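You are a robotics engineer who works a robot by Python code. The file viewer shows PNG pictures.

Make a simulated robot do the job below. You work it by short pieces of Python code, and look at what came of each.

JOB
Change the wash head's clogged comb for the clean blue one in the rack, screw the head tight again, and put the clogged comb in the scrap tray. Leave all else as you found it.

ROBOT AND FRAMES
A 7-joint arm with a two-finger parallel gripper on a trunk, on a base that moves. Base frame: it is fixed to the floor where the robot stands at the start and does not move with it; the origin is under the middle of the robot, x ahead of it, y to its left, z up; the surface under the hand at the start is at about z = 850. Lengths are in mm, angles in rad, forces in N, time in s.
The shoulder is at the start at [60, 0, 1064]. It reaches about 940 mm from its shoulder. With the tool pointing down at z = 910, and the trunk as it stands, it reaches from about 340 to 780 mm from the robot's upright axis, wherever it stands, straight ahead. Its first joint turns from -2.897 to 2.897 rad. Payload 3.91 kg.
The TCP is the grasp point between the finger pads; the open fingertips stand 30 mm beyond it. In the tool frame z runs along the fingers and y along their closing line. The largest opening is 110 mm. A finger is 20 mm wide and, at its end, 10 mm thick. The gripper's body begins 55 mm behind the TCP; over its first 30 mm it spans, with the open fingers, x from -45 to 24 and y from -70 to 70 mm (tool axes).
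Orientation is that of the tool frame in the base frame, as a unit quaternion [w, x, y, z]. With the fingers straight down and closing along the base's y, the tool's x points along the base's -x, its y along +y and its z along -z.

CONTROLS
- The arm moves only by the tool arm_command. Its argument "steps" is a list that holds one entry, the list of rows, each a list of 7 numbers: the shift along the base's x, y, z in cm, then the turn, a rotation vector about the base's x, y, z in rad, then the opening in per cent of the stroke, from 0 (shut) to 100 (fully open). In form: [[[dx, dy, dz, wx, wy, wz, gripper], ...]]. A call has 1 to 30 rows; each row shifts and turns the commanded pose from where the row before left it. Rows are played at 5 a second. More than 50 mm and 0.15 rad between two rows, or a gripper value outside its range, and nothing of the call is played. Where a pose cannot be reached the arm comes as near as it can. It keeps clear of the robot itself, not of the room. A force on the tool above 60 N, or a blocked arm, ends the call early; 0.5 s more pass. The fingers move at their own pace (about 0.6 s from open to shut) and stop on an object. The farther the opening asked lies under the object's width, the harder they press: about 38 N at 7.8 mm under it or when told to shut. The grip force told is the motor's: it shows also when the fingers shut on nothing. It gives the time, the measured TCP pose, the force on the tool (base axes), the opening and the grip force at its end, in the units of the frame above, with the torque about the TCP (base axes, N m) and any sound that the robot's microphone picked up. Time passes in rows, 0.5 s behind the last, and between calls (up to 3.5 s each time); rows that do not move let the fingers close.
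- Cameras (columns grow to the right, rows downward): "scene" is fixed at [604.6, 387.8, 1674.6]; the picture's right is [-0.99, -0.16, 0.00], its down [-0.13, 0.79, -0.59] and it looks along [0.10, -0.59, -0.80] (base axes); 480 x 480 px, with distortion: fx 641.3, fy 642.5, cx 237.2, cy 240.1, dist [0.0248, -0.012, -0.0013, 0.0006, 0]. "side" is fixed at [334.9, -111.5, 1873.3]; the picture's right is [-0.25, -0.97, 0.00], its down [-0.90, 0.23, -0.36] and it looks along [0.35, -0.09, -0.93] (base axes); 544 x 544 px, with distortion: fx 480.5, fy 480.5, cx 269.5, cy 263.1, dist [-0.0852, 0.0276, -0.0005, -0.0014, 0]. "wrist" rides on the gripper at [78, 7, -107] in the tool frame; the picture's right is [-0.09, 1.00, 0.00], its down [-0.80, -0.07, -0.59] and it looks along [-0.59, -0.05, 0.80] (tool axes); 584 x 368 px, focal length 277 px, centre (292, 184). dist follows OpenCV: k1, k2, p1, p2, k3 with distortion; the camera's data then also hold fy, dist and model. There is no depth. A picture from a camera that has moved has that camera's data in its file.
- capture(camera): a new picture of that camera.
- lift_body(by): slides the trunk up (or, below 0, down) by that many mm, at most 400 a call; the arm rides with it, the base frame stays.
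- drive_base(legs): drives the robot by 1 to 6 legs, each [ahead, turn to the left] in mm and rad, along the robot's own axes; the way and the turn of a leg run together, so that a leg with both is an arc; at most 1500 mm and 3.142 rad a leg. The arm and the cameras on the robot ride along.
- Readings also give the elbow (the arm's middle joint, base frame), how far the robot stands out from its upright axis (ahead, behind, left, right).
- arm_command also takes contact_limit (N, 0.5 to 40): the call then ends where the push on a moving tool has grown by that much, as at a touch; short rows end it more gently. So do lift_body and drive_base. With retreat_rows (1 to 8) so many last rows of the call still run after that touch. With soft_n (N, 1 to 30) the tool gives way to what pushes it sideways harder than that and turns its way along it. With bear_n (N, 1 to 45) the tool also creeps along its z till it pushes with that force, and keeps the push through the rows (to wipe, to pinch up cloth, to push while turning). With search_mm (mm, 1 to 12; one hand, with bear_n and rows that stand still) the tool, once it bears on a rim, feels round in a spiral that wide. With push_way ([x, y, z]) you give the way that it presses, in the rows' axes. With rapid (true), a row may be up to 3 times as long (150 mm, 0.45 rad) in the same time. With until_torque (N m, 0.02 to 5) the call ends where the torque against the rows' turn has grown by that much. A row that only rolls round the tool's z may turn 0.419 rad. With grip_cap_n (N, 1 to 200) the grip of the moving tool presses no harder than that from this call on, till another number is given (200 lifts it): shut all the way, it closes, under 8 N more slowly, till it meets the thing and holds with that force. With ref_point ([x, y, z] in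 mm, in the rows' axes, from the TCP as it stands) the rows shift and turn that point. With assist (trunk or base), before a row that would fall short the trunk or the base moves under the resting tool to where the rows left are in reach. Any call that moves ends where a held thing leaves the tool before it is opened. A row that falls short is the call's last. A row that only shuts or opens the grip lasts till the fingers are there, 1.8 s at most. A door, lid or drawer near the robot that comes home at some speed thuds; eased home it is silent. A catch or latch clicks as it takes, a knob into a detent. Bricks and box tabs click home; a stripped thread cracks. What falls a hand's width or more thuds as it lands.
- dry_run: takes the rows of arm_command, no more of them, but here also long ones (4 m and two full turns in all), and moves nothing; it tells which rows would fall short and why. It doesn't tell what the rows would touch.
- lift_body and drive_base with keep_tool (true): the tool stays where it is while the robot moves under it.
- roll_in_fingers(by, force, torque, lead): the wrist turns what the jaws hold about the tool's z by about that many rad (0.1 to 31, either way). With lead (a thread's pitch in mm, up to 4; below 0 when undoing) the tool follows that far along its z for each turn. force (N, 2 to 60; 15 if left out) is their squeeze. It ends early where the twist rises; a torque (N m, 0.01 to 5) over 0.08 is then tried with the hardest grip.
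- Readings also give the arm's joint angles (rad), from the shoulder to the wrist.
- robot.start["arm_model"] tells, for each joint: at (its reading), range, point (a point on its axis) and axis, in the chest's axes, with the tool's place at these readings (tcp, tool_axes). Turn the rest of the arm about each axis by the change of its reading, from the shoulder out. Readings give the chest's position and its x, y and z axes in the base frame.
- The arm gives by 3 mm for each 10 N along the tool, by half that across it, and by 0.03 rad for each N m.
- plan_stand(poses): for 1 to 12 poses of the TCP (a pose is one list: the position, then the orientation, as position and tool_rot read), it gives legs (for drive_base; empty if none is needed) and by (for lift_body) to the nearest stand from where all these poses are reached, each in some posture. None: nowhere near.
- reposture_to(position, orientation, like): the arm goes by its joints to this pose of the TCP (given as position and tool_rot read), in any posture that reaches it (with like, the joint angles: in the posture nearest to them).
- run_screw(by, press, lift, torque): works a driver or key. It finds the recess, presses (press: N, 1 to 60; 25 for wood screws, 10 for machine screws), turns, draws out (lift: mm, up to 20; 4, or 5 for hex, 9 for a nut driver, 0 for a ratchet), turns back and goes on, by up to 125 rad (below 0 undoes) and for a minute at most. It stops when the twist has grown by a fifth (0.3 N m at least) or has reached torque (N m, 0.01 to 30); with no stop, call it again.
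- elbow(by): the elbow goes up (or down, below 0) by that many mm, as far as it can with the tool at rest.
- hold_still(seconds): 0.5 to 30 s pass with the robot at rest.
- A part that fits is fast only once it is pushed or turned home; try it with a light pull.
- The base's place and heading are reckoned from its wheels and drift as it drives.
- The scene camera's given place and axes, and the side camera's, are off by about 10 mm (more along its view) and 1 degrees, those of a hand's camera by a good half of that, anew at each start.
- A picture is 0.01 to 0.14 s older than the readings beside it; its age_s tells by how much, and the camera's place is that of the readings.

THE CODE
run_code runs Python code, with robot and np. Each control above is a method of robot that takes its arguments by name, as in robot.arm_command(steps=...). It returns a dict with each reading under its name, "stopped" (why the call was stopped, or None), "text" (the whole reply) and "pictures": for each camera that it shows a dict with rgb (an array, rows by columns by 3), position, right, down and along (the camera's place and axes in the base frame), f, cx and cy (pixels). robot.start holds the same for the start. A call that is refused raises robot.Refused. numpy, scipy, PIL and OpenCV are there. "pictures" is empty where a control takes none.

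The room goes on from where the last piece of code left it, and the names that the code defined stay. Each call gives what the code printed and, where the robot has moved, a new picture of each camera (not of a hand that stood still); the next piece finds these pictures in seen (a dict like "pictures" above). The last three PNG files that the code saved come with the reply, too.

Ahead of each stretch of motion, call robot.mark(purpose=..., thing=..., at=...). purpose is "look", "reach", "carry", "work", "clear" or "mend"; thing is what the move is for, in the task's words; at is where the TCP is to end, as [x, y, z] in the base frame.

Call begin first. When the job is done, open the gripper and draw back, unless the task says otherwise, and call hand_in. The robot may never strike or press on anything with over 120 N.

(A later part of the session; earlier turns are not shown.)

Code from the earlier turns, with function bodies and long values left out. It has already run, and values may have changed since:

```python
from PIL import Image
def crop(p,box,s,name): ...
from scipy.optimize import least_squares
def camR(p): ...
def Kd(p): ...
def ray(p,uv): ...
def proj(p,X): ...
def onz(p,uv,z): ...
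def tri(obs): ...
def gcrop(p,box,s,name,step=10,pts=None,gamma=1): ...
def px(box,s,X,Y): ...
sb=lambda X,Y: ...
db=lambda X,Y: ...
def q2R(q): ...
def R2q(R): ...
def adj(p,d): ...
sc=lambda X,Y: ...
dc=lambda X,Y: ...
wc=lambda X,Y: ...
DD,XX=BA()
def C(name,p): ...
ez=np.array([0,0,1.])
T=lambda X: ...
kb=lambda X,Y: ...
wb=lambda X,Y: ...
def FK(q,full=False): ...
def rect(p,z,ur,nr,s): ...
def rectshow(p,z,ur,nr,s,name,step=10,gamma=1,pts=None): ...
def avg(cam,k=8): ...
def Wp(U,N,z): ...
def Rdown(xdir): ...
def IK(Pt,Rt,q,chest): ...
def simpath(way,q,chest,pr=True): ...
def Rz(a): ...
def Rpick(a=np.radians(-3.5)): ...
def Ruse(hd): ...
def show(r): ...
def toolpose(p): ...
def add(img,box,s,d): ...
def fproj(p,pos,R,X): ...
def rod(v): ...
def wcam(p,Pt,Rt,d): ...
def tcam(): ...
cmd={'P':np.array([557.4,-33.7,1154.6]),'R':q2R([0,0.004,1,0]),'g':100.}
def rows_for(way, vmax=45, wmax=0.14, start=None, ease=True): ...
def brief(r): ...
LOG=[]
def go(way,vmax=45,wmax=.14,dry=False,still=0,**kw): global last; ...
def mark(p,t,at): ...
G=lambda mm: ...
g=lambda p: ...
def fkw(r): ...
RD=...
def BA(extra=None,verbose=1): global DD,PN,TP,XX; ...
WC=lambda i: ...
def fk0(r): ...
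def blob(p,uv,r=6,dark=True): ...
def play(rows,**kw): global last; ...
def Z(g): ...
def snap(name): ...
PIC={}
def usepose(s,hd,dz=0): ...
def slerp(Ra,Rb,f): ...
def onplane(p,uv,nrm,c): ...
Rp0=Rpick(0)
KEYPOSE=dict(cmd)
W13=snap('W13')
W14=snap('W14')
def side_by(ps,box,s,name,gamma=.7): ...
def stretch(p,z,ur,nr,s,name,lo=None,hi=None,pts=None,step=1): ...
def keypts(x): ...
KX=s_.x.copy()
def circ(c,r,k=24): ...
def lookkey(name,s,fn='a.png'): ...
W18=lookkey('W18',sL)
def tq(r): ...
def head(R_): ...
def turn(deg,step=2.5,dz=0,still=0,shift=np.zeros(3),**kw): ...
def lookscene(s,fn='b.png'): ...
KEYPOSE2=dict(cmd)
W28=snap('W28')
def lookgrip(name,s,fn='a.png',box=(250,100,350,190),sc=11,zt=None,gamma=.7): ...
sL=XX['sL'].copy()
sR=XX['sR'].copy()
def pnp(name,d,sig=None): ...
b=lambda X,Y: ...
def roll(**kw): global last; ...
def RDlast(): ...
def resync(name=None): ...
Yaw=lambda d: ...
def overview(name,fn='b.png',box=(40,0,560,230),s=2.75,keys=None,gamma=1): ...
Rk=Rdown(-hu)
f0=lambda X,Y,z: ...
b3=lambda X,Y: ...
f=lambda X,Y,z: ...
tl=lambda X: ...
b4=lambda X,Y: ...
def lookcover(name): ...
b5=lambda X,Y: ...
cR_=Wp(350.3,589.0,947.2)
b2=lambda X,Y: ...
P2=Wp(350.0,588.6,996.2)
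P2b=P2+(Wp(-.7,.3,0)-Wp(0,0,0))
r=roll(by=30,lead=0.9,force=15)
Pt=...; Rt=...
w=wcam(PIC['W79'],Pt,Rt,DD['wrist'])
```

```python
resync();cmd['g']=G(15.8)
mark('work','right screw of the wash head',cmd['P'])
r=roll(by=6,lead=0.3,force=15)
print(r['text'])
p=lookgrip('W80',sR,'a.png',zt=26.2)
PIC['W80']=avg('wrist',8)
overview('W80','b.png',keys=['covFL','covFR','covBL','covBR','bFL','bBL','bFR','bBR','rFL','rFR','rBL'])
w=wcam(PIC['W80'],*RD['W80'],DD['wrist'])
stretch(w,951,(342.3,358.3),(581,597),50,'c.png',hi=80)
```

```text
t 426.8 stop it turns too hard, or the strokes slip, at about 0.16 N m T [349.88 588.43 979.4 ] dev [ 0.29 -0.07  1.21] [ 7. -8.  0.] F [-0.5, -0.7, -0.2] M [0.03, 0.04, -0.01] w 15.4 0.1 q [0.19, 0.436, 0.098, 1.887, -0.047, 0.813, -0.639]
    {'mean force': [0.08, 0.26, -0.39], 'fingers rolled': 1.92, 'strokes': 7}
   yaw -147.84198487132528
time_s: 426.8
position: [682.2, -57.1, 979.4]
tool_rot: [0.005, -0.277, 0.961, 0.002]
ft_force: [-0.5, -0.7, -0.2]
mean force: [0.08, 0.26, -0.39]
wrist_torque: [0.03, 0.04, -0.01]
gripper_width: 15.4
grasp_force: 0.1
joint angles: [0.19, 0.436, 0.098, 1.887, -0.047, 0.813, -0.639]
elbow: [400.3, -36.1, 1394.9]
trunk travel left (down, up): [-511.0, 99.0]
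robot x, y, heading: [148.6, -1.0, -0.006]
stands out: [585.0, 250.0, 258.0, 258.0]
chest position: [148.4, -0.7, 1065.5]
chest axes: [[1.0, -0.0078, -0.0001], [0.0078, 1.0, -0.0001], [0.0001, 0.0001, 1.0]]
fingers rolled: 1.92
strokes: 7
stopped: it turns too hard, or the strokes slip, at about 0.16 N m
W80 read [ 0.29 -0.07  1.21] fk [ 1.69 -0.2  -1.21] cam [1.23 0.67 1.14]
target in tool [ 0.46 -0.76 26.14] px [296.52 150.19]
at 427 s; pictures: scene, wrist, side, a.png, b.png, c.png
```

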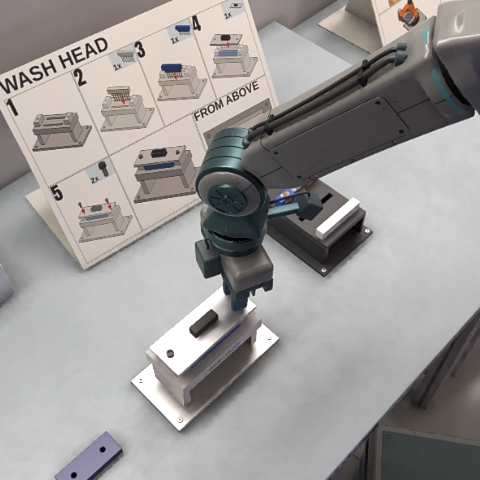

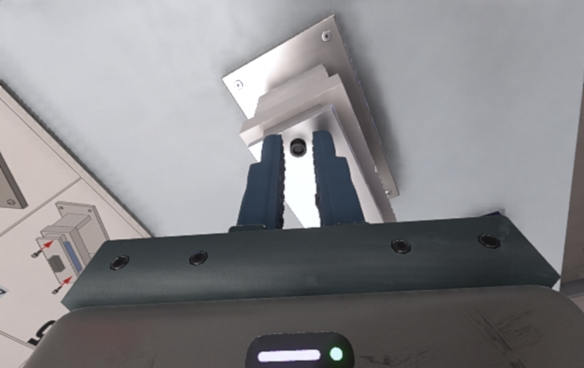

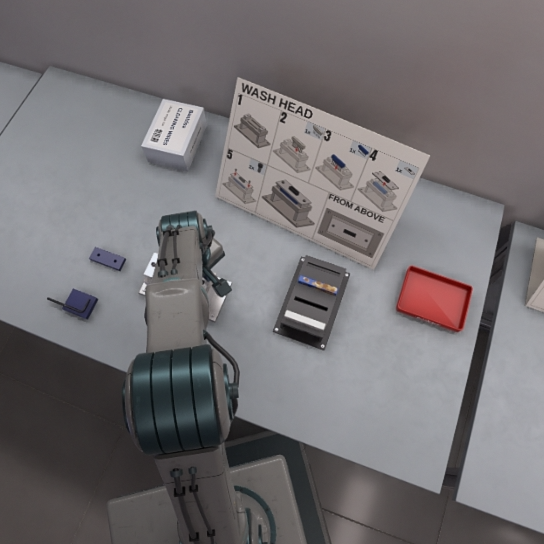

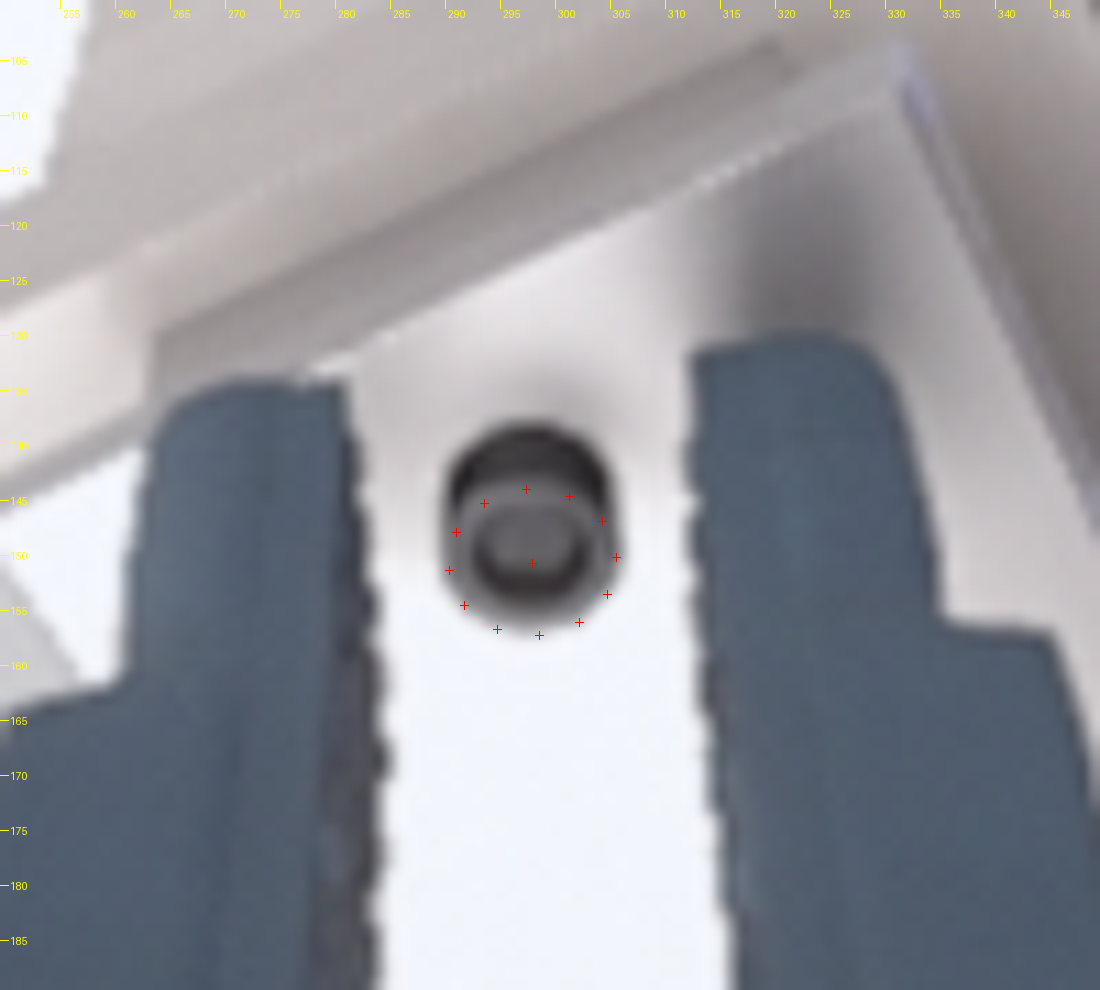

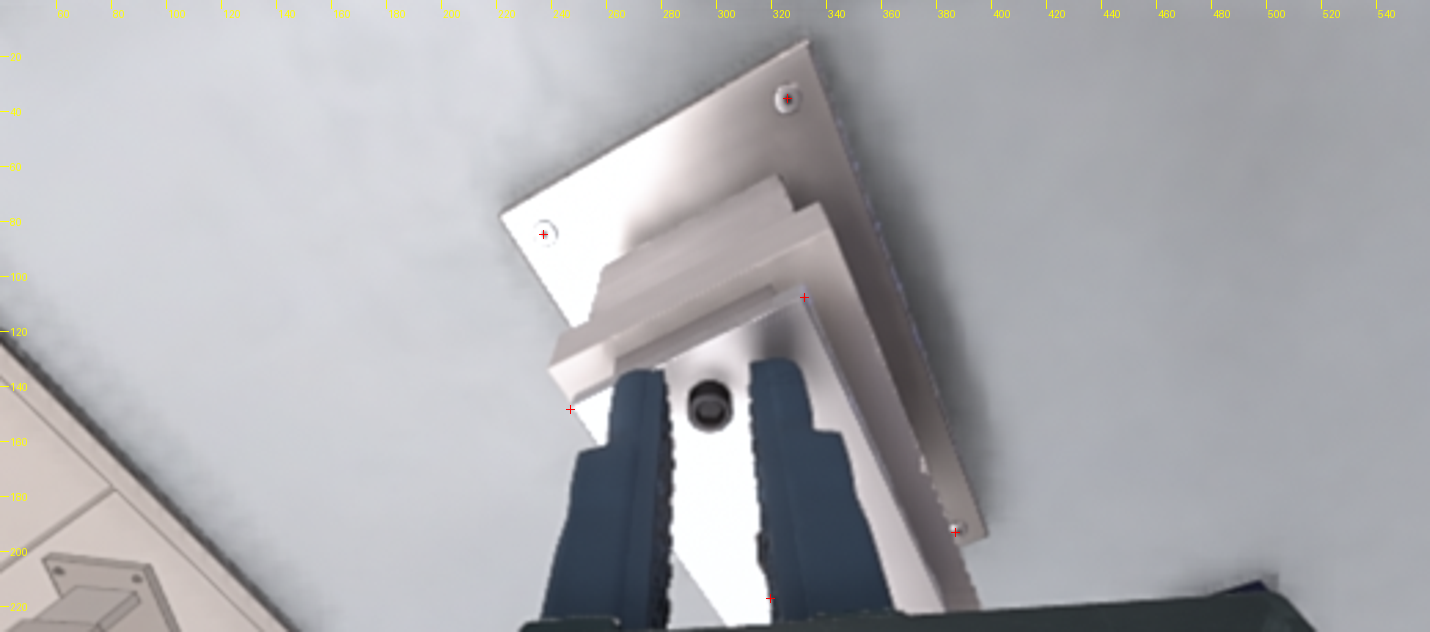

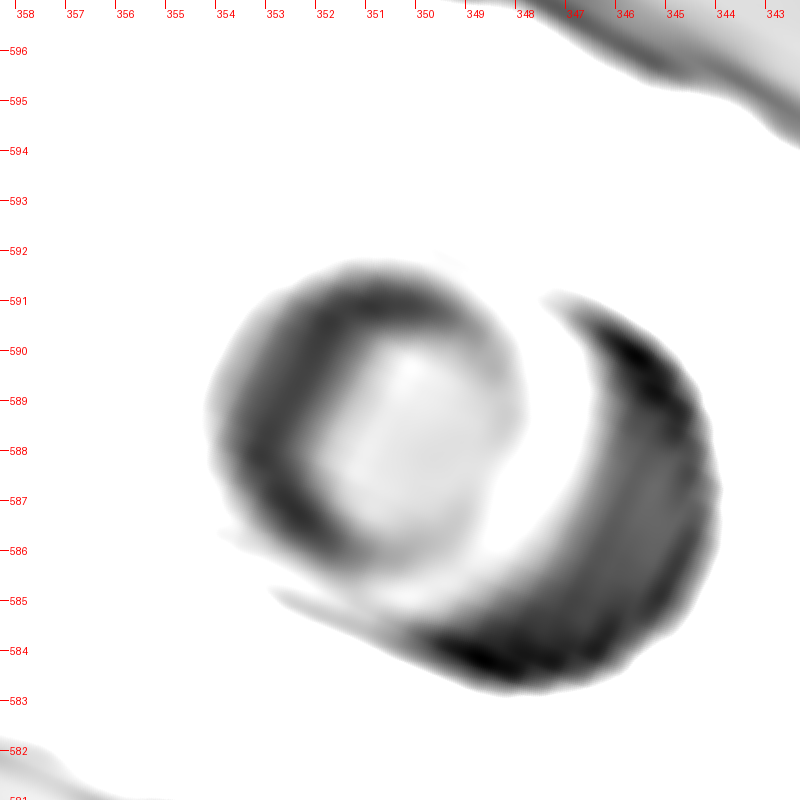

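```python
import cv2
def hexfit(name,s,cam=None,angs=np.arange(0,60,5),verbose=True,half=12):
    w=cam or wcam(PIC[name],*TP.get(name,RD[name]),DD['wrist'])
    c=proj(w,s).round().astype(int);ss=4
    xs=(np.arange((2*half+1)*ss)+.5)/ss-.5-half
    UU,VV=np.meshgrid(c[0]+xs,c[1]+xs)
    # homographies to two planes
    cor=np.array([[c[0]-half,c[1]-half],[c[0]+half,c[1]-half],[c[0]+half,c[1]+half],[c[0]-half,c[1]+half]],float)
    def plane(z):
        q=np.array([(onz(w,k,z)-s)[:2] for k in cor]);H=cv2.getPerspectiveTransform(cor.astype(np.float32),q.astype(np.float32))
        a=np.stack([UU,VV,np.ones_like(UU)],-1)@H.T;return a[...,:2]/a[...,2:]
    A=plane(s[2]);Dd=plane(s[2]-1)-A
    img=w['rgb'].astype(float).mean(2)[c[1]-half:c[1]+half+1,c[0]-half:c[0]+half+1]
    sg=lambda x:np.clip(.5+x/.16,0,1)
    def model(x,ang,ret=False):
        dx,dy,af,dep,Rr_,hh,bl=x;a=A-[dx,dy]
        N=np.array([[np.cos(t),np.sin(t)] for t in np.radians(ang+60*np.arange(6))])  # flats' normals along heading
        head_=sg(Rr_-np.linalg.norm(a,axis=-1));hx=sg(af/2-(a@N.T).max(-1));bt=a+dep*Dd;fl=hx*sg(af/2-(bt@N.T).max(-1))
        tt=np.where(Dd@N.T>1e-3,(af/2-a@N.T)/np.maximum(Dd@N.T,1e-3),99);wt=np.exp(-(tt-tt.min(-1,keepdims=True))/.15);wt/=wt.sum(-1,keepdims=True)
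        t_=np.clip(-(a*Dd).sum(-1)/(Dd*Dd).sum(-1),0,hh);sil=sg(Rr_-np.linalg.norm(a+t_[...,None]*Dd,axis=-1))
        B=[]
        for m in (head_-hx,sil-head_,1-sil): B+=[m,m*a[...,0],m*a[...,1]]
        B+=[(1-sil)*a[...,0]**2,(1-sil)*a[...,1]**2,(1-sil)*a[...,0]*a[...,1],fl]+[(hx-fl)*wt[...,k] for k in range(6)]
        B=np.array([cv2.resize(cv2.GaussianBlur(m,(0,0),max(bl,.1)*ss),img.shape[::-1],interpolation=cv2.INTER_AREA).ravel() for m in B]).T
        co=np.linalg.lstsq(B*WT[:,None],img.ravel()*WT,rcond=1e-4)[0]
        return (B@co).reshape(img.shape) if ret else (B@co-img.ravel())*WT
    rr=cv2.resize(np.linalg.norm(A,axis=-1),img.shape[::-1],interpolation=cv2.INTER_AREA).ravel()
    WT=(rr<6.5)*1.0/(20+img.ravel())*60
    x0=np.array([0,0,5.2,3,4.4,5,.5]);sgm=np.array([2,2,.3,1,.2,1,.2])
    x0=least_squares(lambda x:np.r_[model(x,15),3*(x-x0)/sgm],x0,diff_step=None,x_scale=sgm).x
    rr=cv2.resize(np.linalg.norm(A-x0[:2],axis=-1),img.shape[::-1],interpolation=cv2.INTER_AREA).ravel()
    WT=np.where(rr<3.6,1,.1*WT)
    res=[]
    for an in angs:
        so=least_squares(lambda x:np.r_[model(x,an),3*(x-x0)/sgm],x0,x_scale=sgm,max_nfev=15);res.append((so.cost,an,so.x))
    if verbose: print(name,[(int(a),int(c_)) for c_,a,_ in res])
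    best=min(res,key=lambda t:t[0]);print('  best heading mod 60',best[1],best[2].round(2),'centre',T(s+np.r_[best[2][:2],0]))
    return np.hstack([img,model(best[2],best[1],True)])
ims=[hexfit('W73',sL),hexfit('W79',sL),hexfit('W79',sR),hexfit('W80',sR)]
Image.fromarray(np.clip(np.vstack(ims)*2,0,255).astype(np.uint8)).resize((500,1000),Image.BICUBIC).save('a.png')
for i,(c,r) in list(enumerate(LOG))[:50]:
    print(i,r['time_s'],'cmd',T(c['P']).round(1),round(c['g'],1),'meas',T(np.array(r['position'])).round(1),'hd',round(head(c['R']),1),r['ft_force'],r['gripper_width'],r['grasp_force'],np.round(r['joint angles'],2),'S' if r['stopped'] else '')
```

```text
W73 [(0, 731), (5, 519), (10, 514), (15, 420), (20, 452), (25, 579), (30, 758), (35, 918), (40, 1026), (45, 1052), (50, 1009), (55, 896)]
  best heading mod 60 15 [0.06 0.01 5.42 2.77 4.59 4.23 0.58] centre [462.58 589.39 952.46]
W79 [(0, 5681), (5, 2006), (10, 2184), (15, 1652), (20, 2881), (25, 6991), (30, 7038), (35, 3655), (40, 3180), (45, 2969), (50, 3779), (55, 4187)]
  best heading mod 60 15 [-0.34 -0.15  6.37  3.13  3.81  0.73  1.09] centre [462.22 589.16 952.46]
W79 [(0, 755), (5, 789), (10, 706), (15, 813), (20, 839), (25, 916), (30, 902), (35, 927), (40, 895), (45, 871), (50, 837), (55, 781)]
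  best heading mod 60 10 [0.41 0.63 5.   0.07 4.67 4.05 0.82] centre [350.87 588.97 952.05]
W80 [(0, 1576), (5, 2027), (10, 1844), (15, 1681), (20, 1371), (25, 1280), (30, 1261), (35, 1451), (40, 1567), (45, 1698), (50, 1920), (55, 2109)]
  best heading mod 60 30 [-0.82  0.27  5.45  2.19  3.9   6.21  0.63] centre [349.86 588.18 952.05]
0 4.9 cmd [658.8 422.6 914.6] 14.5 meas [655.  425.9 914.8] hd 141.0 [0.5, -0.3, 0.3] 16.1 0.1 [-0.6   0.76  0.12  1.6  -0.83  0.86  0.37] 
1 7.5 cmd [660.2 439.4 884.4] 8.6 meas [660.7 440.3 884.9] hd 141.0 [-0.7, 0.4, 0.3] 8.9 0.1 [-0.59  0.83  0.1   1.56 -0.85  0.82  0.38] 
2 8.5 cmd [657.4 440.8 885. ] 0.0 meas [657.5 441.3 884.4] hd 141.0 [0.9, -0.2, 0.3] 4.1 38.0 [-0.59  0.83  0.1   1.57 -0.86  0.81  0.38] 
3 10.8 cmd [ 505.6  603.5 1008.5] 0.0 meas [ 505.6  603.5 1008.5] hd 105.2 [0.1, 0.7, -0.6] 0.1 29.3 [ 0.06  0.64  0.26  1.44 -0.17  1.08 -0.04] S
4 14.2 cmd [518.8 427.6 904. ] 14.5 meas [519.6 426.6 904.5] hd 222.5 [0.6, -0.1, -0.9] 14.0 0.0 [ 0.12  0.66  0.66  1.94 -0.6   0.74 -1.43] 
5 17.0 cmd [519.2 426.  879. ] 14.5 meas [519.2 426.  879. ] hd 222.4 [0.6, -1.2, -0.4] 14.0 0.1 [ 0.1   0.7   0.63  1.94 -0.64  0.7  -1.4 ] S
6 18.2 cmd [519.2 426.  878.7] 0.0 meas [519.4 426.  878.9] hd 222.4 [-1.4, -0.4, 3.5] 5.1 16.3 [ 0.1   0.7   0.63  1.94 -0.64  0.7  -1.4 ] 
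7 19.4 cmd [519.2 428.  883.7] 0 meas [519.2 428.5 884. ] hd 222.4 [0.3, -0.1, 0.2] 5.1 16.1 [ 0.11  0.7   0.63  1.94 -0.63  0.71 -1.41] 
8 23.3 cmd [631.5 452.5 896. ] 0 meas [634.2 453.9 895.7] hd 144.5 [0.1, -0.2, -0.5] 5.1 16.6 [-0.25  0.82  0.31  1.5  -0.3   0.87 -0.29] 
9 24.3 cmd [631.5 452.5 892.6] 0 meas [631.  453.  894.3] hd 144.5 [0.0, -0.1, 2.3] 5.1 16.7 [-0.25  0.82  0.31  1.5  -0.3   0.87 -0.3 ] 
10 24.9 cmd [631.5 452.5 892.6] 11.8 meas [631.2 453.2 894.3] hd 144.5 [-0.3, -1.3, 3.4] 13.1 0.1 [-0.25  0.82  0.31  1.49 -0.3   0.88 -0.3 ] 
11 26.9 cmd [654.5 439.5 887.1] 11.8 meas [653.4 438.5 895.4] hd 144.5 [-8.5, -1.7, 17.1] 12.7 0.1 [-0.72  0.8  -0.09  1.61 -0.7   0.72  0.23] 
12 27.7 cmd [657.9 439.8 893. ] 11.8 meas [658.  441.3 893.1] hd 144.5 [0.0, 0.2, 0.3] 12.8 0.1 [-0.72  0.8  -0.09  1.6  -0.7   0.71  0.24] 
13 29.2 cmd [657.4 444.8 884.3] 8.2 meas [659.1 447.2 884.9] hd 144.5 [-1.0, 0.2, -0.1] 10.2 0.1 [-0.71  0.82 -0.09  1.59 -0.7   0.7   0.24] 
14 30.1 cmd [657.4 443.2 883.1] 0.0 meas [658.2 443.9 883. ] hd 144.5 [-0.1, 0.1, 1.7] 4.1 38.1 [-0.71  0.82 -0.1   1.6  -0.71  0.69  0.24] 
15 31.5 cmd [658.4 443.2 895.1] 0 meas [658.3 443.8 894.2] hd 144.5 [-0.2, 0.3, -0.4] 4.1 37.9 [-0.71  0.8  -0.09  1.6  -0.7   0.71  0.23] 
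16 36.3 cmd [ 439.8  652.8 1000.4] 0 meas [438.9 653.9 999.3] hd 50.0 [0.2, -0.6, 0.1] 4.1 37.4 [ 0.84  0.72  0.69  1.87  1.16  0.59 -0.66] 
17 37.0 cmd [441.1 650.7 996.9] 0 meas [441.6 652.6 995. ] hd 50.0 [-0.4, -0.7, -0.9] 4.1 38.4 [ 0.84  0.73  0.7   1.88  1.17  0.58 -0.68] 
18 39.0 cmd [440.7 651.2 992.9] 0 meas [441.9 652.7 993.1] hd 50.0 [0.6, -0.3, -0.3] 4.1 38.1 [ 0.84  0.74  0.7   1.88  1.17  0.58 -0.68] 
19 40.4 cmd [440.7 651.2 990.7] 0 meas [440.4 653.8 990.9] hd 50.0 [1.8, -0.7, 2.7] 4.1 38.1 [ 0.84  0.74  0.7   1.88  1.17  0.58 -0.68] 
20 41.1 cmd [446.2 652.9 990.4] 0.0 meas [446.3 654.8 990.9] hd 55.0 [0.9, -1.9, 3.9] 4.1 38.1 [ 0.8   0.76  0.66  1.82  1.07  0.66 -0.63] 
21 41.9 cmd [450.8 653.9 990.4] 0.0 meas [451.1 655.2 990.9] hd 59.0 [1.4, -0.6, 2.4] 4.1 38.0 [ 0.77  0.78  0.63  1.76  1.    0.73 -0.58] 
22 42.6 cmd [456.6 654.8 990.4] 0.0 meas [457.2 656.5 992.6] hd 64.0 [0.5, -0.7, 5.5] 4.1 38.5 [ 0.73  0.8   0.6   1.69  0.92  0.81 -0.55] 
23 43.4 cmd [462.5 655.1 990.4] 0.0 meas [462.1 657.1 991.8] hd 69.0 [-0.3, -0.9, 4.1] 4.1 38.0 [ 0.7   0.83  0.58  1.62  0.85  0.9  -0.52] 
24 44.2 cmd [468.3 654.9 990.4] 0.0 meas [468.1 656.6 991.3] hd 74.0 [-1.6, 0.2, 0.9] 4.1 38.1 [ 0.66  0.86  0.56  1.54  0.78  0.98 -0.5 ] 
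25 45.1 cmd [474.1 654.2 990.4] 0.0 meas [474.1 655.1 991.4] hd 79.0 [-2.5, 0.8, -0.2] 4.1 37.6 [ 0.62  0.9   0.55  1.47  0.72  1.07 -0.48] 
26 45.9 cmd [483.2 652.1 989.2] 0.0 meas [482.4 653.6 989.5] hd 87.0 [-3.6, -0.7, 2.2] 4.1 38.1 [ 0.57  0.95  0.54  1.34  0.64  1.21 -0.47] 
27 46.7 cmd [492.  648.7 989.2] 0.0 meas [492.  650.6 991.6] hd 95.0 [-3.2, 0.3, 1.8] 4.1 38.2 [ 0.52  1.01  0.53  1.21  0.57  1.35 -0.46] 
28 47.4 cmd [500.1 644.1 988.6] 0.0 meas [499.9 645.2 991.3] hd 103.0 [-0.5, 0.9, 4.1] 4.1 37.8 [ 0.46  1.07  0.54  1.09  0.51  1.48 -0.47] 
29 48.0 cmd [507.6 638.5 988.6] 0.0 meas [506.5 640.2 990.1] hd 111.0 [-2.1, 0.4, 5.5] 4.1 38.2 [ 0.4   1.13  0.54  0.95  0.45  1.63 -0.48] 
30 50.6 cmd [ 350.8  654.5 1002.4] 0 meas [ 353.2  655.9 1002. ] hd 70.0 [0.2, -0.7, -0.8] 4.1 37.9 [ 0.87  0.75  0.53  1.7   0.8   1.07 -0.62] 
31 51.7 cmd [332.3 651.8 995.4] 0.0 meas [333.3 653.9 994.1] hd 54.0 [0.1, -0.4, -0.1] 4.1 37.5 [ 0.98  0.68  0.57  1.91  1.04  0.84 -0.71] 
32 53.1 cmd [332.3 651.6 990.6] 0 meas [333.7 653.5 991.4] hd 54.0 [0.8, -0.9, 0.0] 4.1 38.0 [ 0.98  0.68  0.57  1.91  1.04  0.83 -0.72] 
33 53.7 cmd [335.7 652.5 990.6] 0.0 meas [337.1 655.  991.5] hd 57.0 [1.7, -0.7, 1.7] 4.1 37.9 [ 0.96  0.7   0.56  1.87  0.99  0.87 -0.7 ] 
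34 54.1 cmd [339.1 653.2 990.6] 0.0 meas [341.2 655.2 991.4] hd 60.0 [1.8, -0.5, 1.5] 4.1 37.7 [ 0.94  0.71  0.55  1.84  0.94  0.92 -0.68] 
35 54.6 cmd [342.6 653.7 990.6] 0.0 meas [343.4 656.1 991.3] hd 63.0 [1.6, -0.8, 0.7] 4.1 38.1 [ 0.92  0.73  0.54  1.8   0.9   0.96 -0.67] 
36 55.1 cmd [346.1 654.  990.6] 0.0 meas [346.5 656.5 992. ] hd 66.0 [3.2, -0.6, 3.4] 4.1 37.7 [ 0.9   0.75  0.53  1.76  0.86  1.   -0.65] 
37 56.3 cmd [371.5 650.8 990.1] 0.0 meas [373.3 651.9 990.5] hd 88.0 [2.3, -0.7, 2.2] 4.1 38.8 [ 0.76  0.88  0.51  1.48  0.61  1.32 -0.6 ] 
38 57.5 cmd [ 371.5  650.8 1002.1] 0 meas [ 373.1  654.2 1001. ] hd 88.0 [0.5, 1.1, -0.1] 4.1 38.6 [ 0.76  0.86  0.52  1.47  0.61  1.33 -0.6 ] 
39 61.9 cmd [658.4 441.7 899.1] 0 meas [659.6 444.5 900. ] hd 144.5 [0.1, -0.3, 0.0] 4.1 37.7 [-0.66  0.79 -0.01  1.6  -0.77  0.74  0.26] 
40 63.5 cmd [657.1 441.7 883.1] 0 meas [660.  443.6 883.3] hd 144.5 [-0.7, 0.1, 0.3] 4.1 37.9 [-0.66  0.82 -0.02  1.6  -0.78  0.72  0.29] 
41 64.1 cmd [657.1 441.7 883.1] 8.2 meas [659.4 444.  883. ] hd 144.5 [0.4, -0.1, 0.8] 10.0 0.1 [-0.66  0.82 -0.02  1.6  -0.78  0.71  0.29] 
42 66.9 cmd [462.6 588.1 988.1] 16.4 meas [463.2 592.1 989.4] hd 90.0 [-0.2, -0.1, -0.4] 18.0 0.1 [-0.02  0.56  0.07  1.62 -0.05  0.95  0.1 ] 
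43 67.9 cmd [462.1 585.7 977.5] 13.6 meas [461.8 588.9 978.2] hd 90.0 [-0.1, -1.1, -0.3] 15.0 0.0 [-0.02  0.57  0.08  1.65 -0.04  0.92  0.1 ] 
44 68.6 cmd [462.3 586.9 977.2] 13.6 meas [463.5 589.5 977.2] hd 90.0 [-0.7, 1.2, 2.5] 14.6 0.1 [-0.01  0.58  0.08  1.64 -0.04  0.92  0.1 ] 
45 69.1 cmd [462.  587.1 977.9] 13.6 meas [462.2 590.3 978.5] hd 90.0 [-0.3, 0.3, -0.7] 15.1 0.0 [-0.01  0.58  0.08  1.64 -0.04  0.93  0.1 ] 
46 95.6 cmd [462.  587.1 980.1] 15.0 meas [463.5 587.4 980.2] hd -87.3 [0.2, 0.6, -0.2] 16.5 0.0 [ 0.48  0.73  0.82  1.63 -0.59  1.06 -2.68] 
47 96.1 cmd [461.1 588.1 980.1] 15.0 meas [462.  588.2 979.2] hd -87.3 [0.0, 0.5, -0.6] 16.5 0.1 [ 0.48  0.73  0.82  1.63 -0.59  1.06 -2.68] 
48 124.3 cmd [461.1 588.1 987.3] 0 meas [463.2 590.  986.5] hd -66.2 [-0.7, 0.4, -0.4] 8.6 21.7 [ 0.54  0.79  0.95  1.6  -0.69  1.15 -2.98] S
49 127.9 cmd [628.5 590.  913.5] 0 meas [629.  591.2 914.2] hd 190.0 [0.2, 0.2, -0.3] 8.6 21.2 [-0.01  1.02  0.52  1.1  -0.49  1.14 -1.23]
at 427 s; pictures: a.png
```

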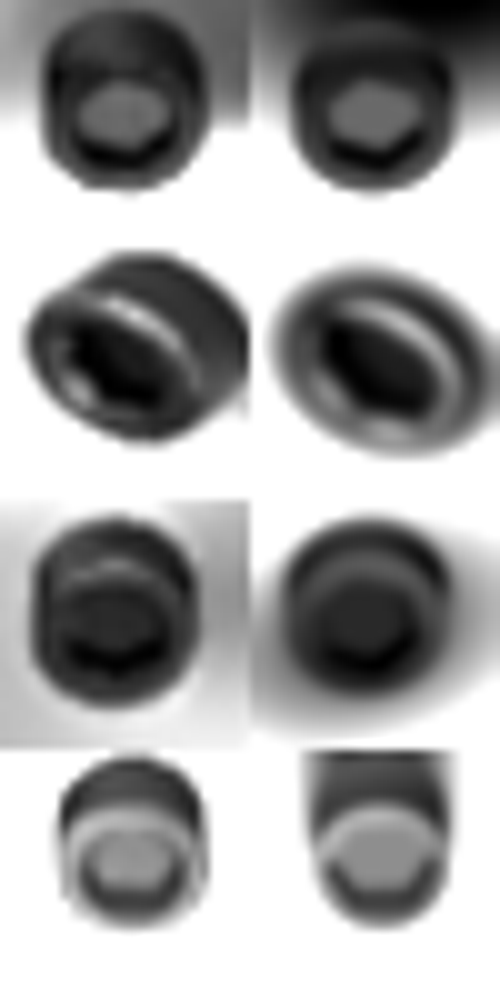

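```python
HEXL,HEXR=74.5,88.5
print(KEYPOSE2,KEYPOSE, T(Rp0[:,0]),T(Rp0[:,1]),T(Rp0[:,2]))
Image.fromarray(np.vstack([np.hstack([W13['rgb'][:240,150:450],W14['rgb'][:240,150:450]]),np.hstack([W28['rgb'][:240,150:450],W18['rgb'][:240,150:450]])]).astype(np.uint8)).resize((1380,1104),Image.BICUBIC).save('a.png')
resync();cmd['g']=G(15.4)
Pk=Wp(657.6,442.6,883.1)
Pk0=Pk-13*Rp0[:,2]
R0_=cmd['R']
wayk=[(cmd['P']+18*ez,R0_,G(15.4),18),(Wp(390,570,1012),slerp(R0_,Rp0,.15),G(15)),(Wp(560,480,1005),slerp(R0_,Rp0,.7),G(12)),(Pk-55*Rp0[:,2],Rp0,G(11)),(Pk0,Rp0,G(11),20)]
go(wayk,dry=True)
```

```text
{'P': array([741.23, 278.23, 883.13]), 'R': array([[-0.58, -0.7 ,  0.41],
       [-0.81,  0.5 , -0.29],
       [ 0.  , -0.5 , -0.87]]), 'g': 0} {'P': array([742.63, 277.6 , 883.13]), 'R': array([[-0.58, -0.7 ,  0.41],
       [-0.81,  0.5 , -0.29],
       [ 0.  , -0.5 , -0.87]]), 'g': 0.0} [-1. -0.  0.] [-0.   -0.87 -0.5 ] [ 0.    0.5  -0.87]
13 every row is in reach
at 427 s; pictures: scene, wrist, side, a.png
```

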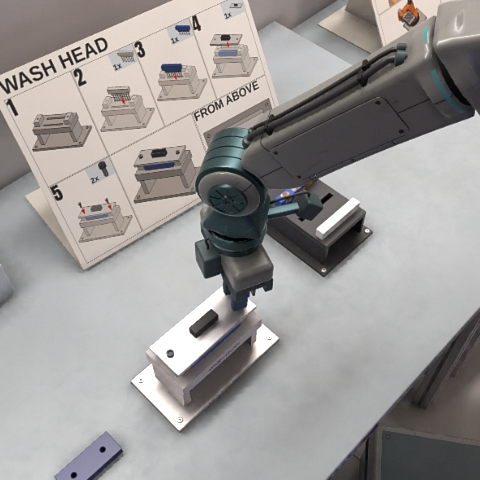

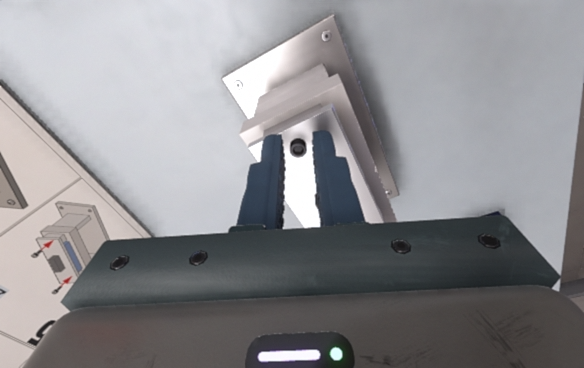

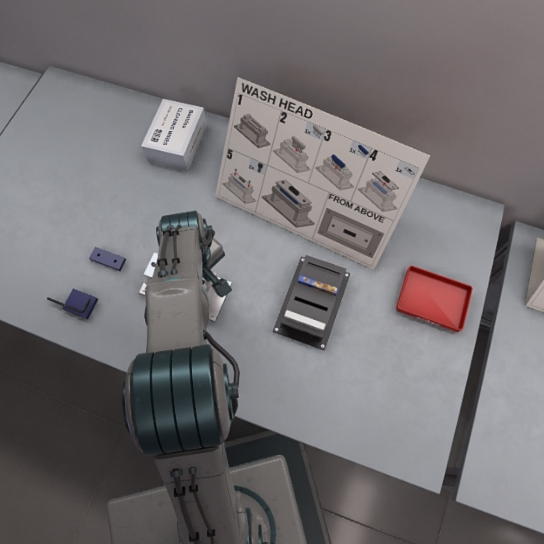

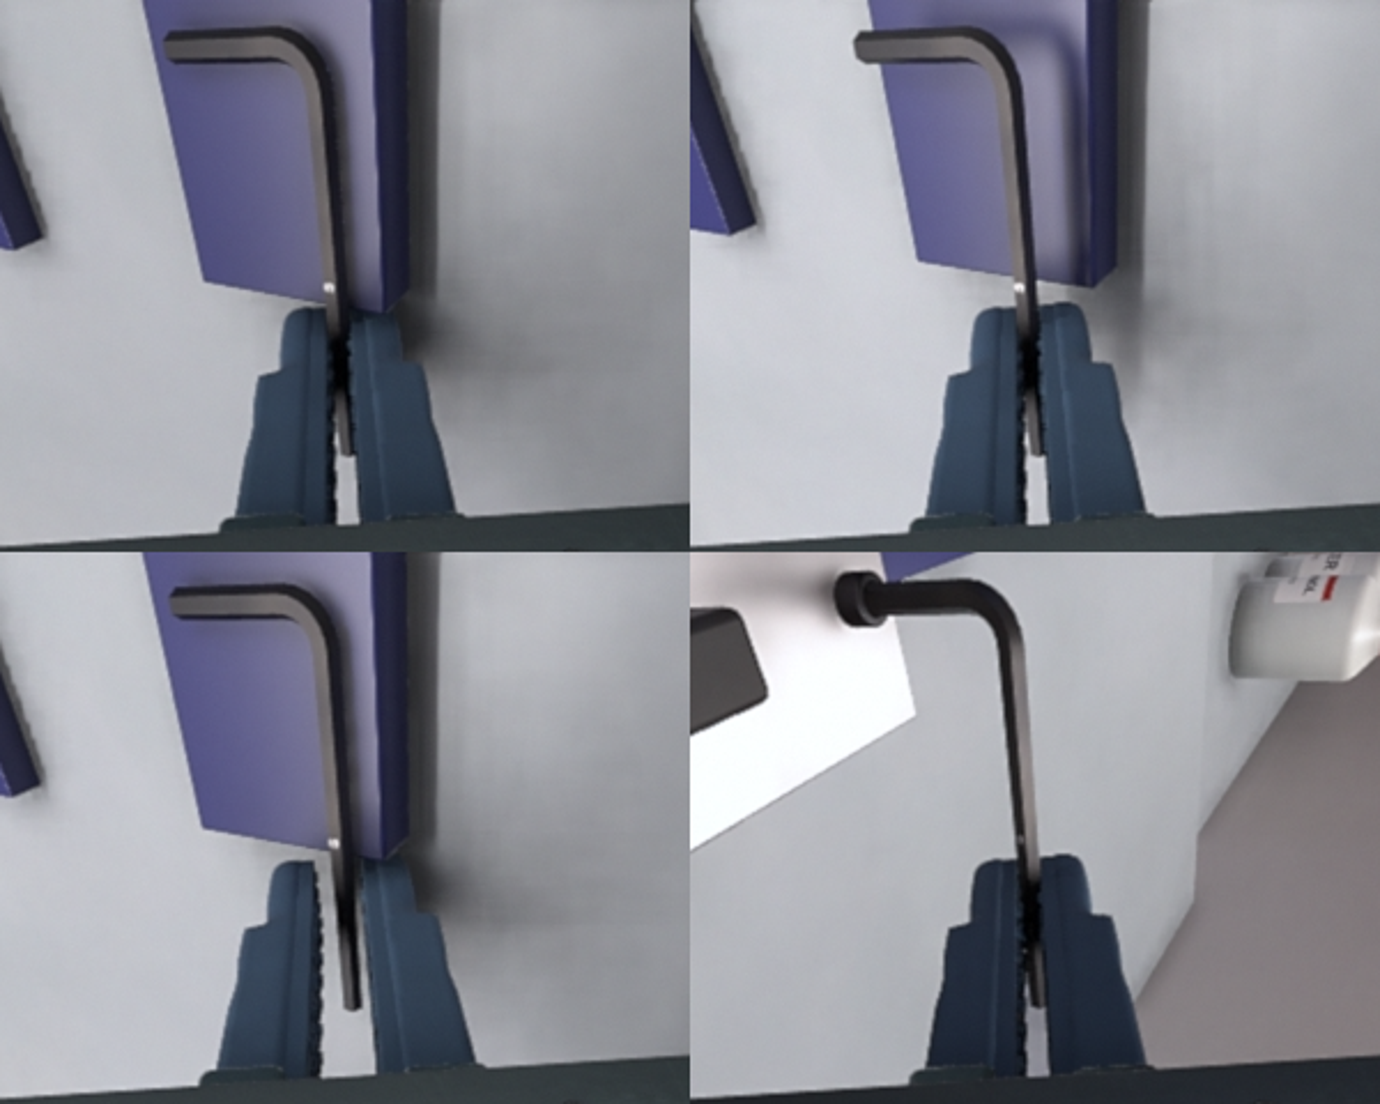

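```python
Pk=Wp(658.4,442.4,883.1)
Pk0=Pk-19*Rp0[:,2]
mark('reach','hex key',Pk)
wayk=[(cmd['P']+18*ez,R0_,G(15.4),18),(Wp(385,572,1012),slerp(R0_,Rp0,.15),G(15.4)),(Wp(560,480,1005),slerp(R0_,Rp0,.7),G(11)),(Pk-60*Rp0[:,2],Rp0,G(11)),(Pk0,Rp0,G(11),18)]
r=go(wayk,grip_cap_n=200)
p=snap('W81')
overview('W81','b.png',keys=['kBLt','kBRt','kFLt','kFRt','kFLb','hFLt','hBLt','holeL','holeR'],gamma=.8)
```

```text
t 429.8 stop None T [660.33 432.8  899.8 ] dev [ 1.93 -0.1   0.25] [2. 5. 1.] F [-0.9, 0.4, -0.5] M [-0.02, 0.02, -0.02] w 11.1 0.0 q [-0.686, 0.789, -0.028, 1.6, -0.745, 0.74, 0.267]
    {"joints allow a turn about the tool's z of": [4.014, -3.491]}
W81 read [ 1.93 -0.1   0.25] fk [ 1.45  0.67 -1.93] cam [ 1.63  0.15 -0.58]
at 430 s; pictures: scene, wrist, side, b.png
```

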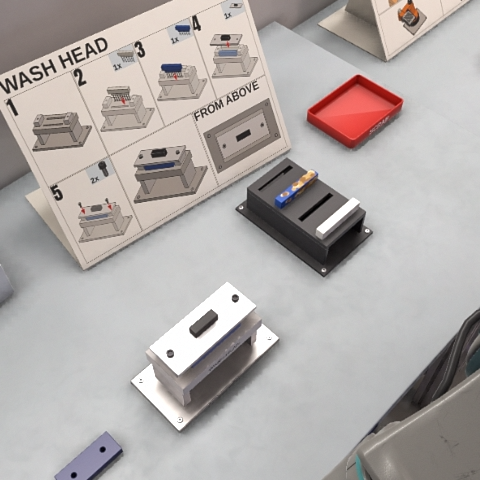

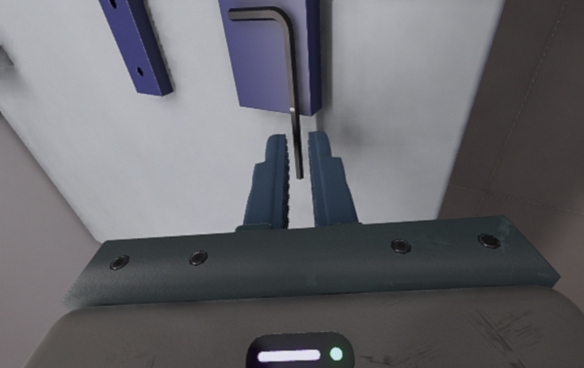

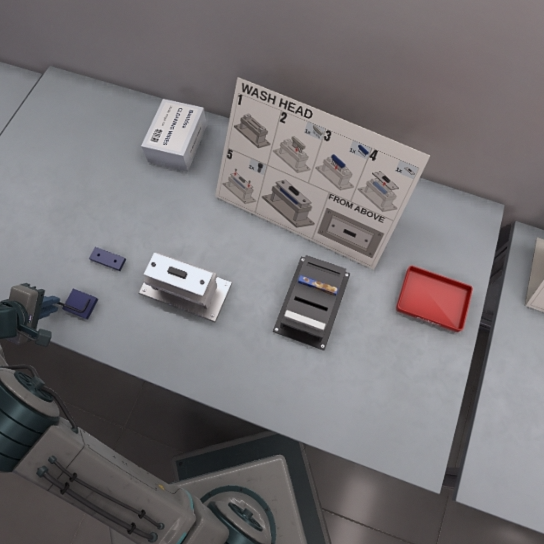

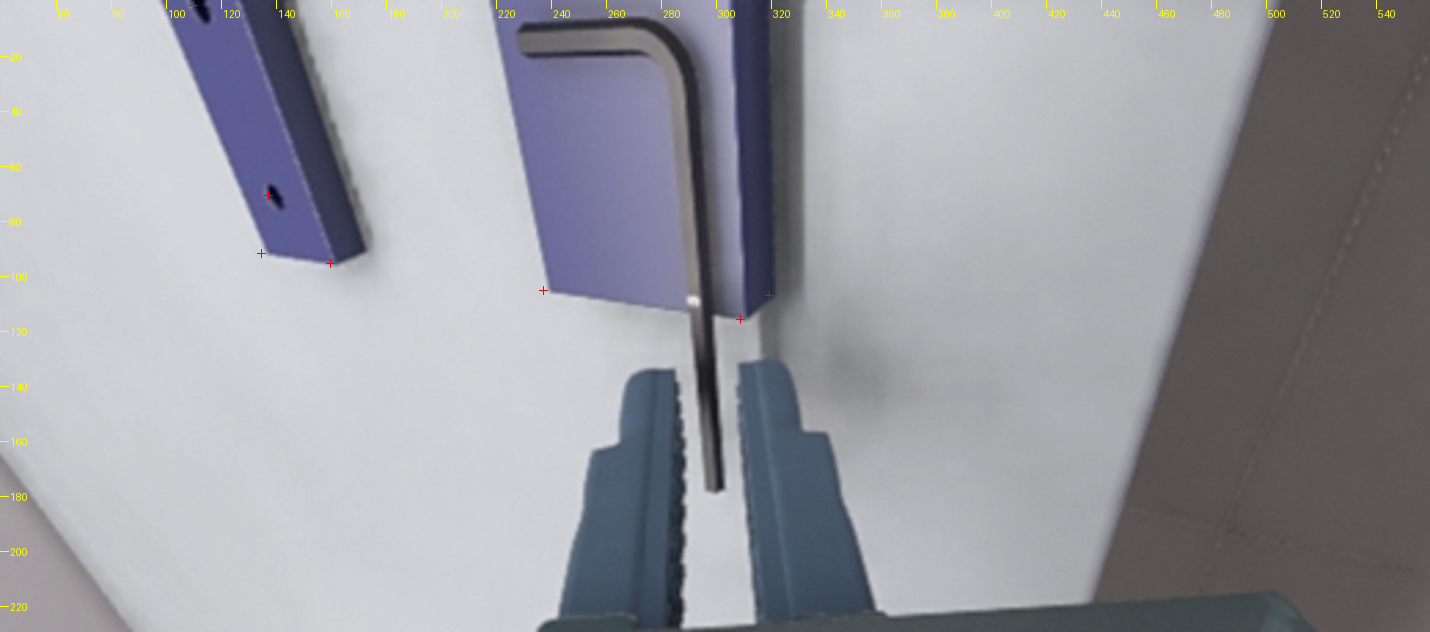

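```python
Pk=Wp(657.7,442.6,883.1)
mark('reach','hex key',Pk)
r=go([(Pk,Rp0,G(11),5)],contact_limit=4)
p=snap('W82')
Image.fromarray(np.hstack([W13['rgb'][:210,210:350],W28['rgb'][:210,210:350],p['rgb'][:210,210:350]]).astype(np.uint8)).resize((1680,840),Image.BICUBIC).save('a.png')
```

```text
t 431.1 stop None T [658.1  443.11 883.6 ] dev [0.4  0.51 0.5 ] [2. 5. 1.] F [-0.4, -0.1, -0.8] M [0.03, 0.01, -0.01] w 11.1 0.1 q [-0.675, 0.819, -0.038, 1.595, -0.757, 0.71, 0.272]
    {"joints allow a turn about the tool's z of": [4.014, -3.491]}
W82 read [0.4  0.51 0.5 ] fk [ 0.31  0.92 -0.99] cam [0.27 0.21 1.97]
at 431 s; pictures: scene, wrist, side, a.png
```

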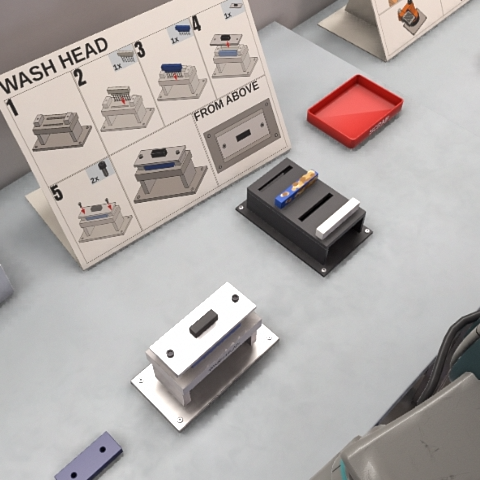

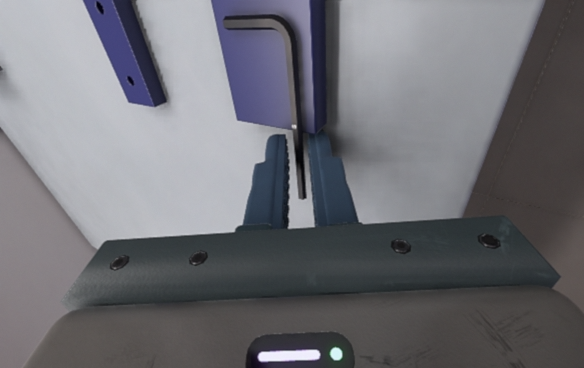

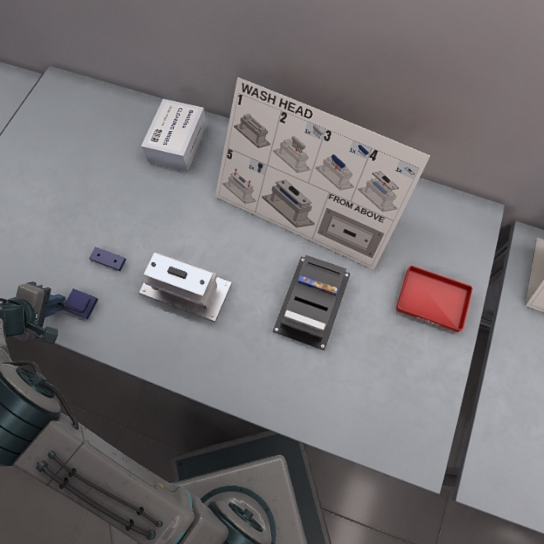

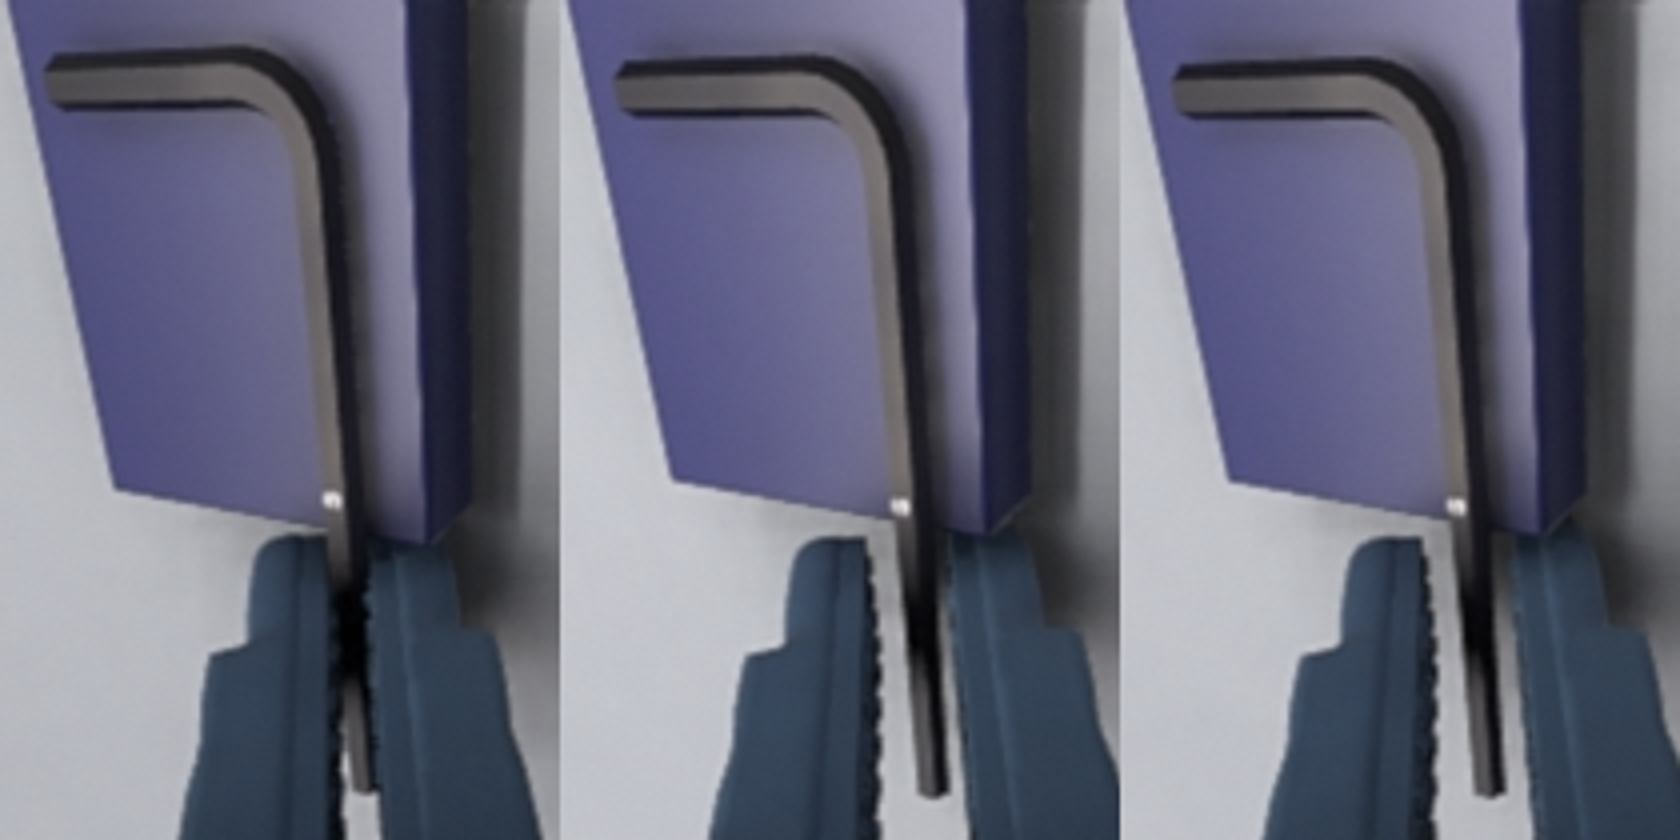

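```python
r=play([Z(0)])
KEYPOSE3=dict(cmd);p=snap('W83')
assert 3.7<r['gripper_width']<4.5
Pu,Ru_=usepose(Wp(462.5,589.35,951.4),HEXL,6)
mark('carry','hex key',Pu)
r=go([(cmd['P']+12*ez+(Wp(1,0,0)-Wp(0,0,0)),Rp0,0,5)])
p=snap('W84')
Image.fromarray(np.hstack([W14['rgb'][:210,210:350],PIC['W83']['rgb'][:210,210:350],p['rgb'][:210,210:350]]).astype(np.uint8)).resize((1680,840),Image.BICUBIC).save('a.png')
kp=keypts(KX)
gcrop(p,(210,0,330,210),5,'b.png',10,pts=proj(tcam(),[kp[k] for k in ('v1','c1','c2','v2','spot','end')]),gamma=.7)
```

```text
t 431.7 stop None T [658.38 443.15 883.3 ] dev [0.68 0.55 0.2 ] [2. 5. 1.] F [0.0, -0.2, -0.7] M [0.03, -0.02, -0.01] w 4.0 38.0 q [-0.675, 0.82, -0.038, 1.593, -0.757, 0.71, 0.272]
    {'mean force': [0.09, 0.0, -0.09], "joints allow a turn about the tool's z of": [4.014, -3.491]}
W83 read [0.68 0.55 0.2 ] fk [ 0.93  1.1  -1.  ] cam [0.62 0.19 1.76]
t 432.8 stop None T [657.65 443.68 896.9 ] dev [-1.05  1.08  1.8 ] [2. 5. 1.] F [-0.8, 0.3, 0.1] M [0.02, 0.03, 0.0] w 4.0 38.0 q [-0.668, 0.796, -0.03, 1.593, -0.747, 0.73, 0.251]
    {"joints allow a turn about the tool's z of": [4.014, -3.491]}
W84 read [-1.05  1.08  1.8 ] fk [-0.46  1.91  0.48] cam [-0.66  0.99  1.93]
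at 433 s; pictures: scene, wrist, side, a.png, b.png
```

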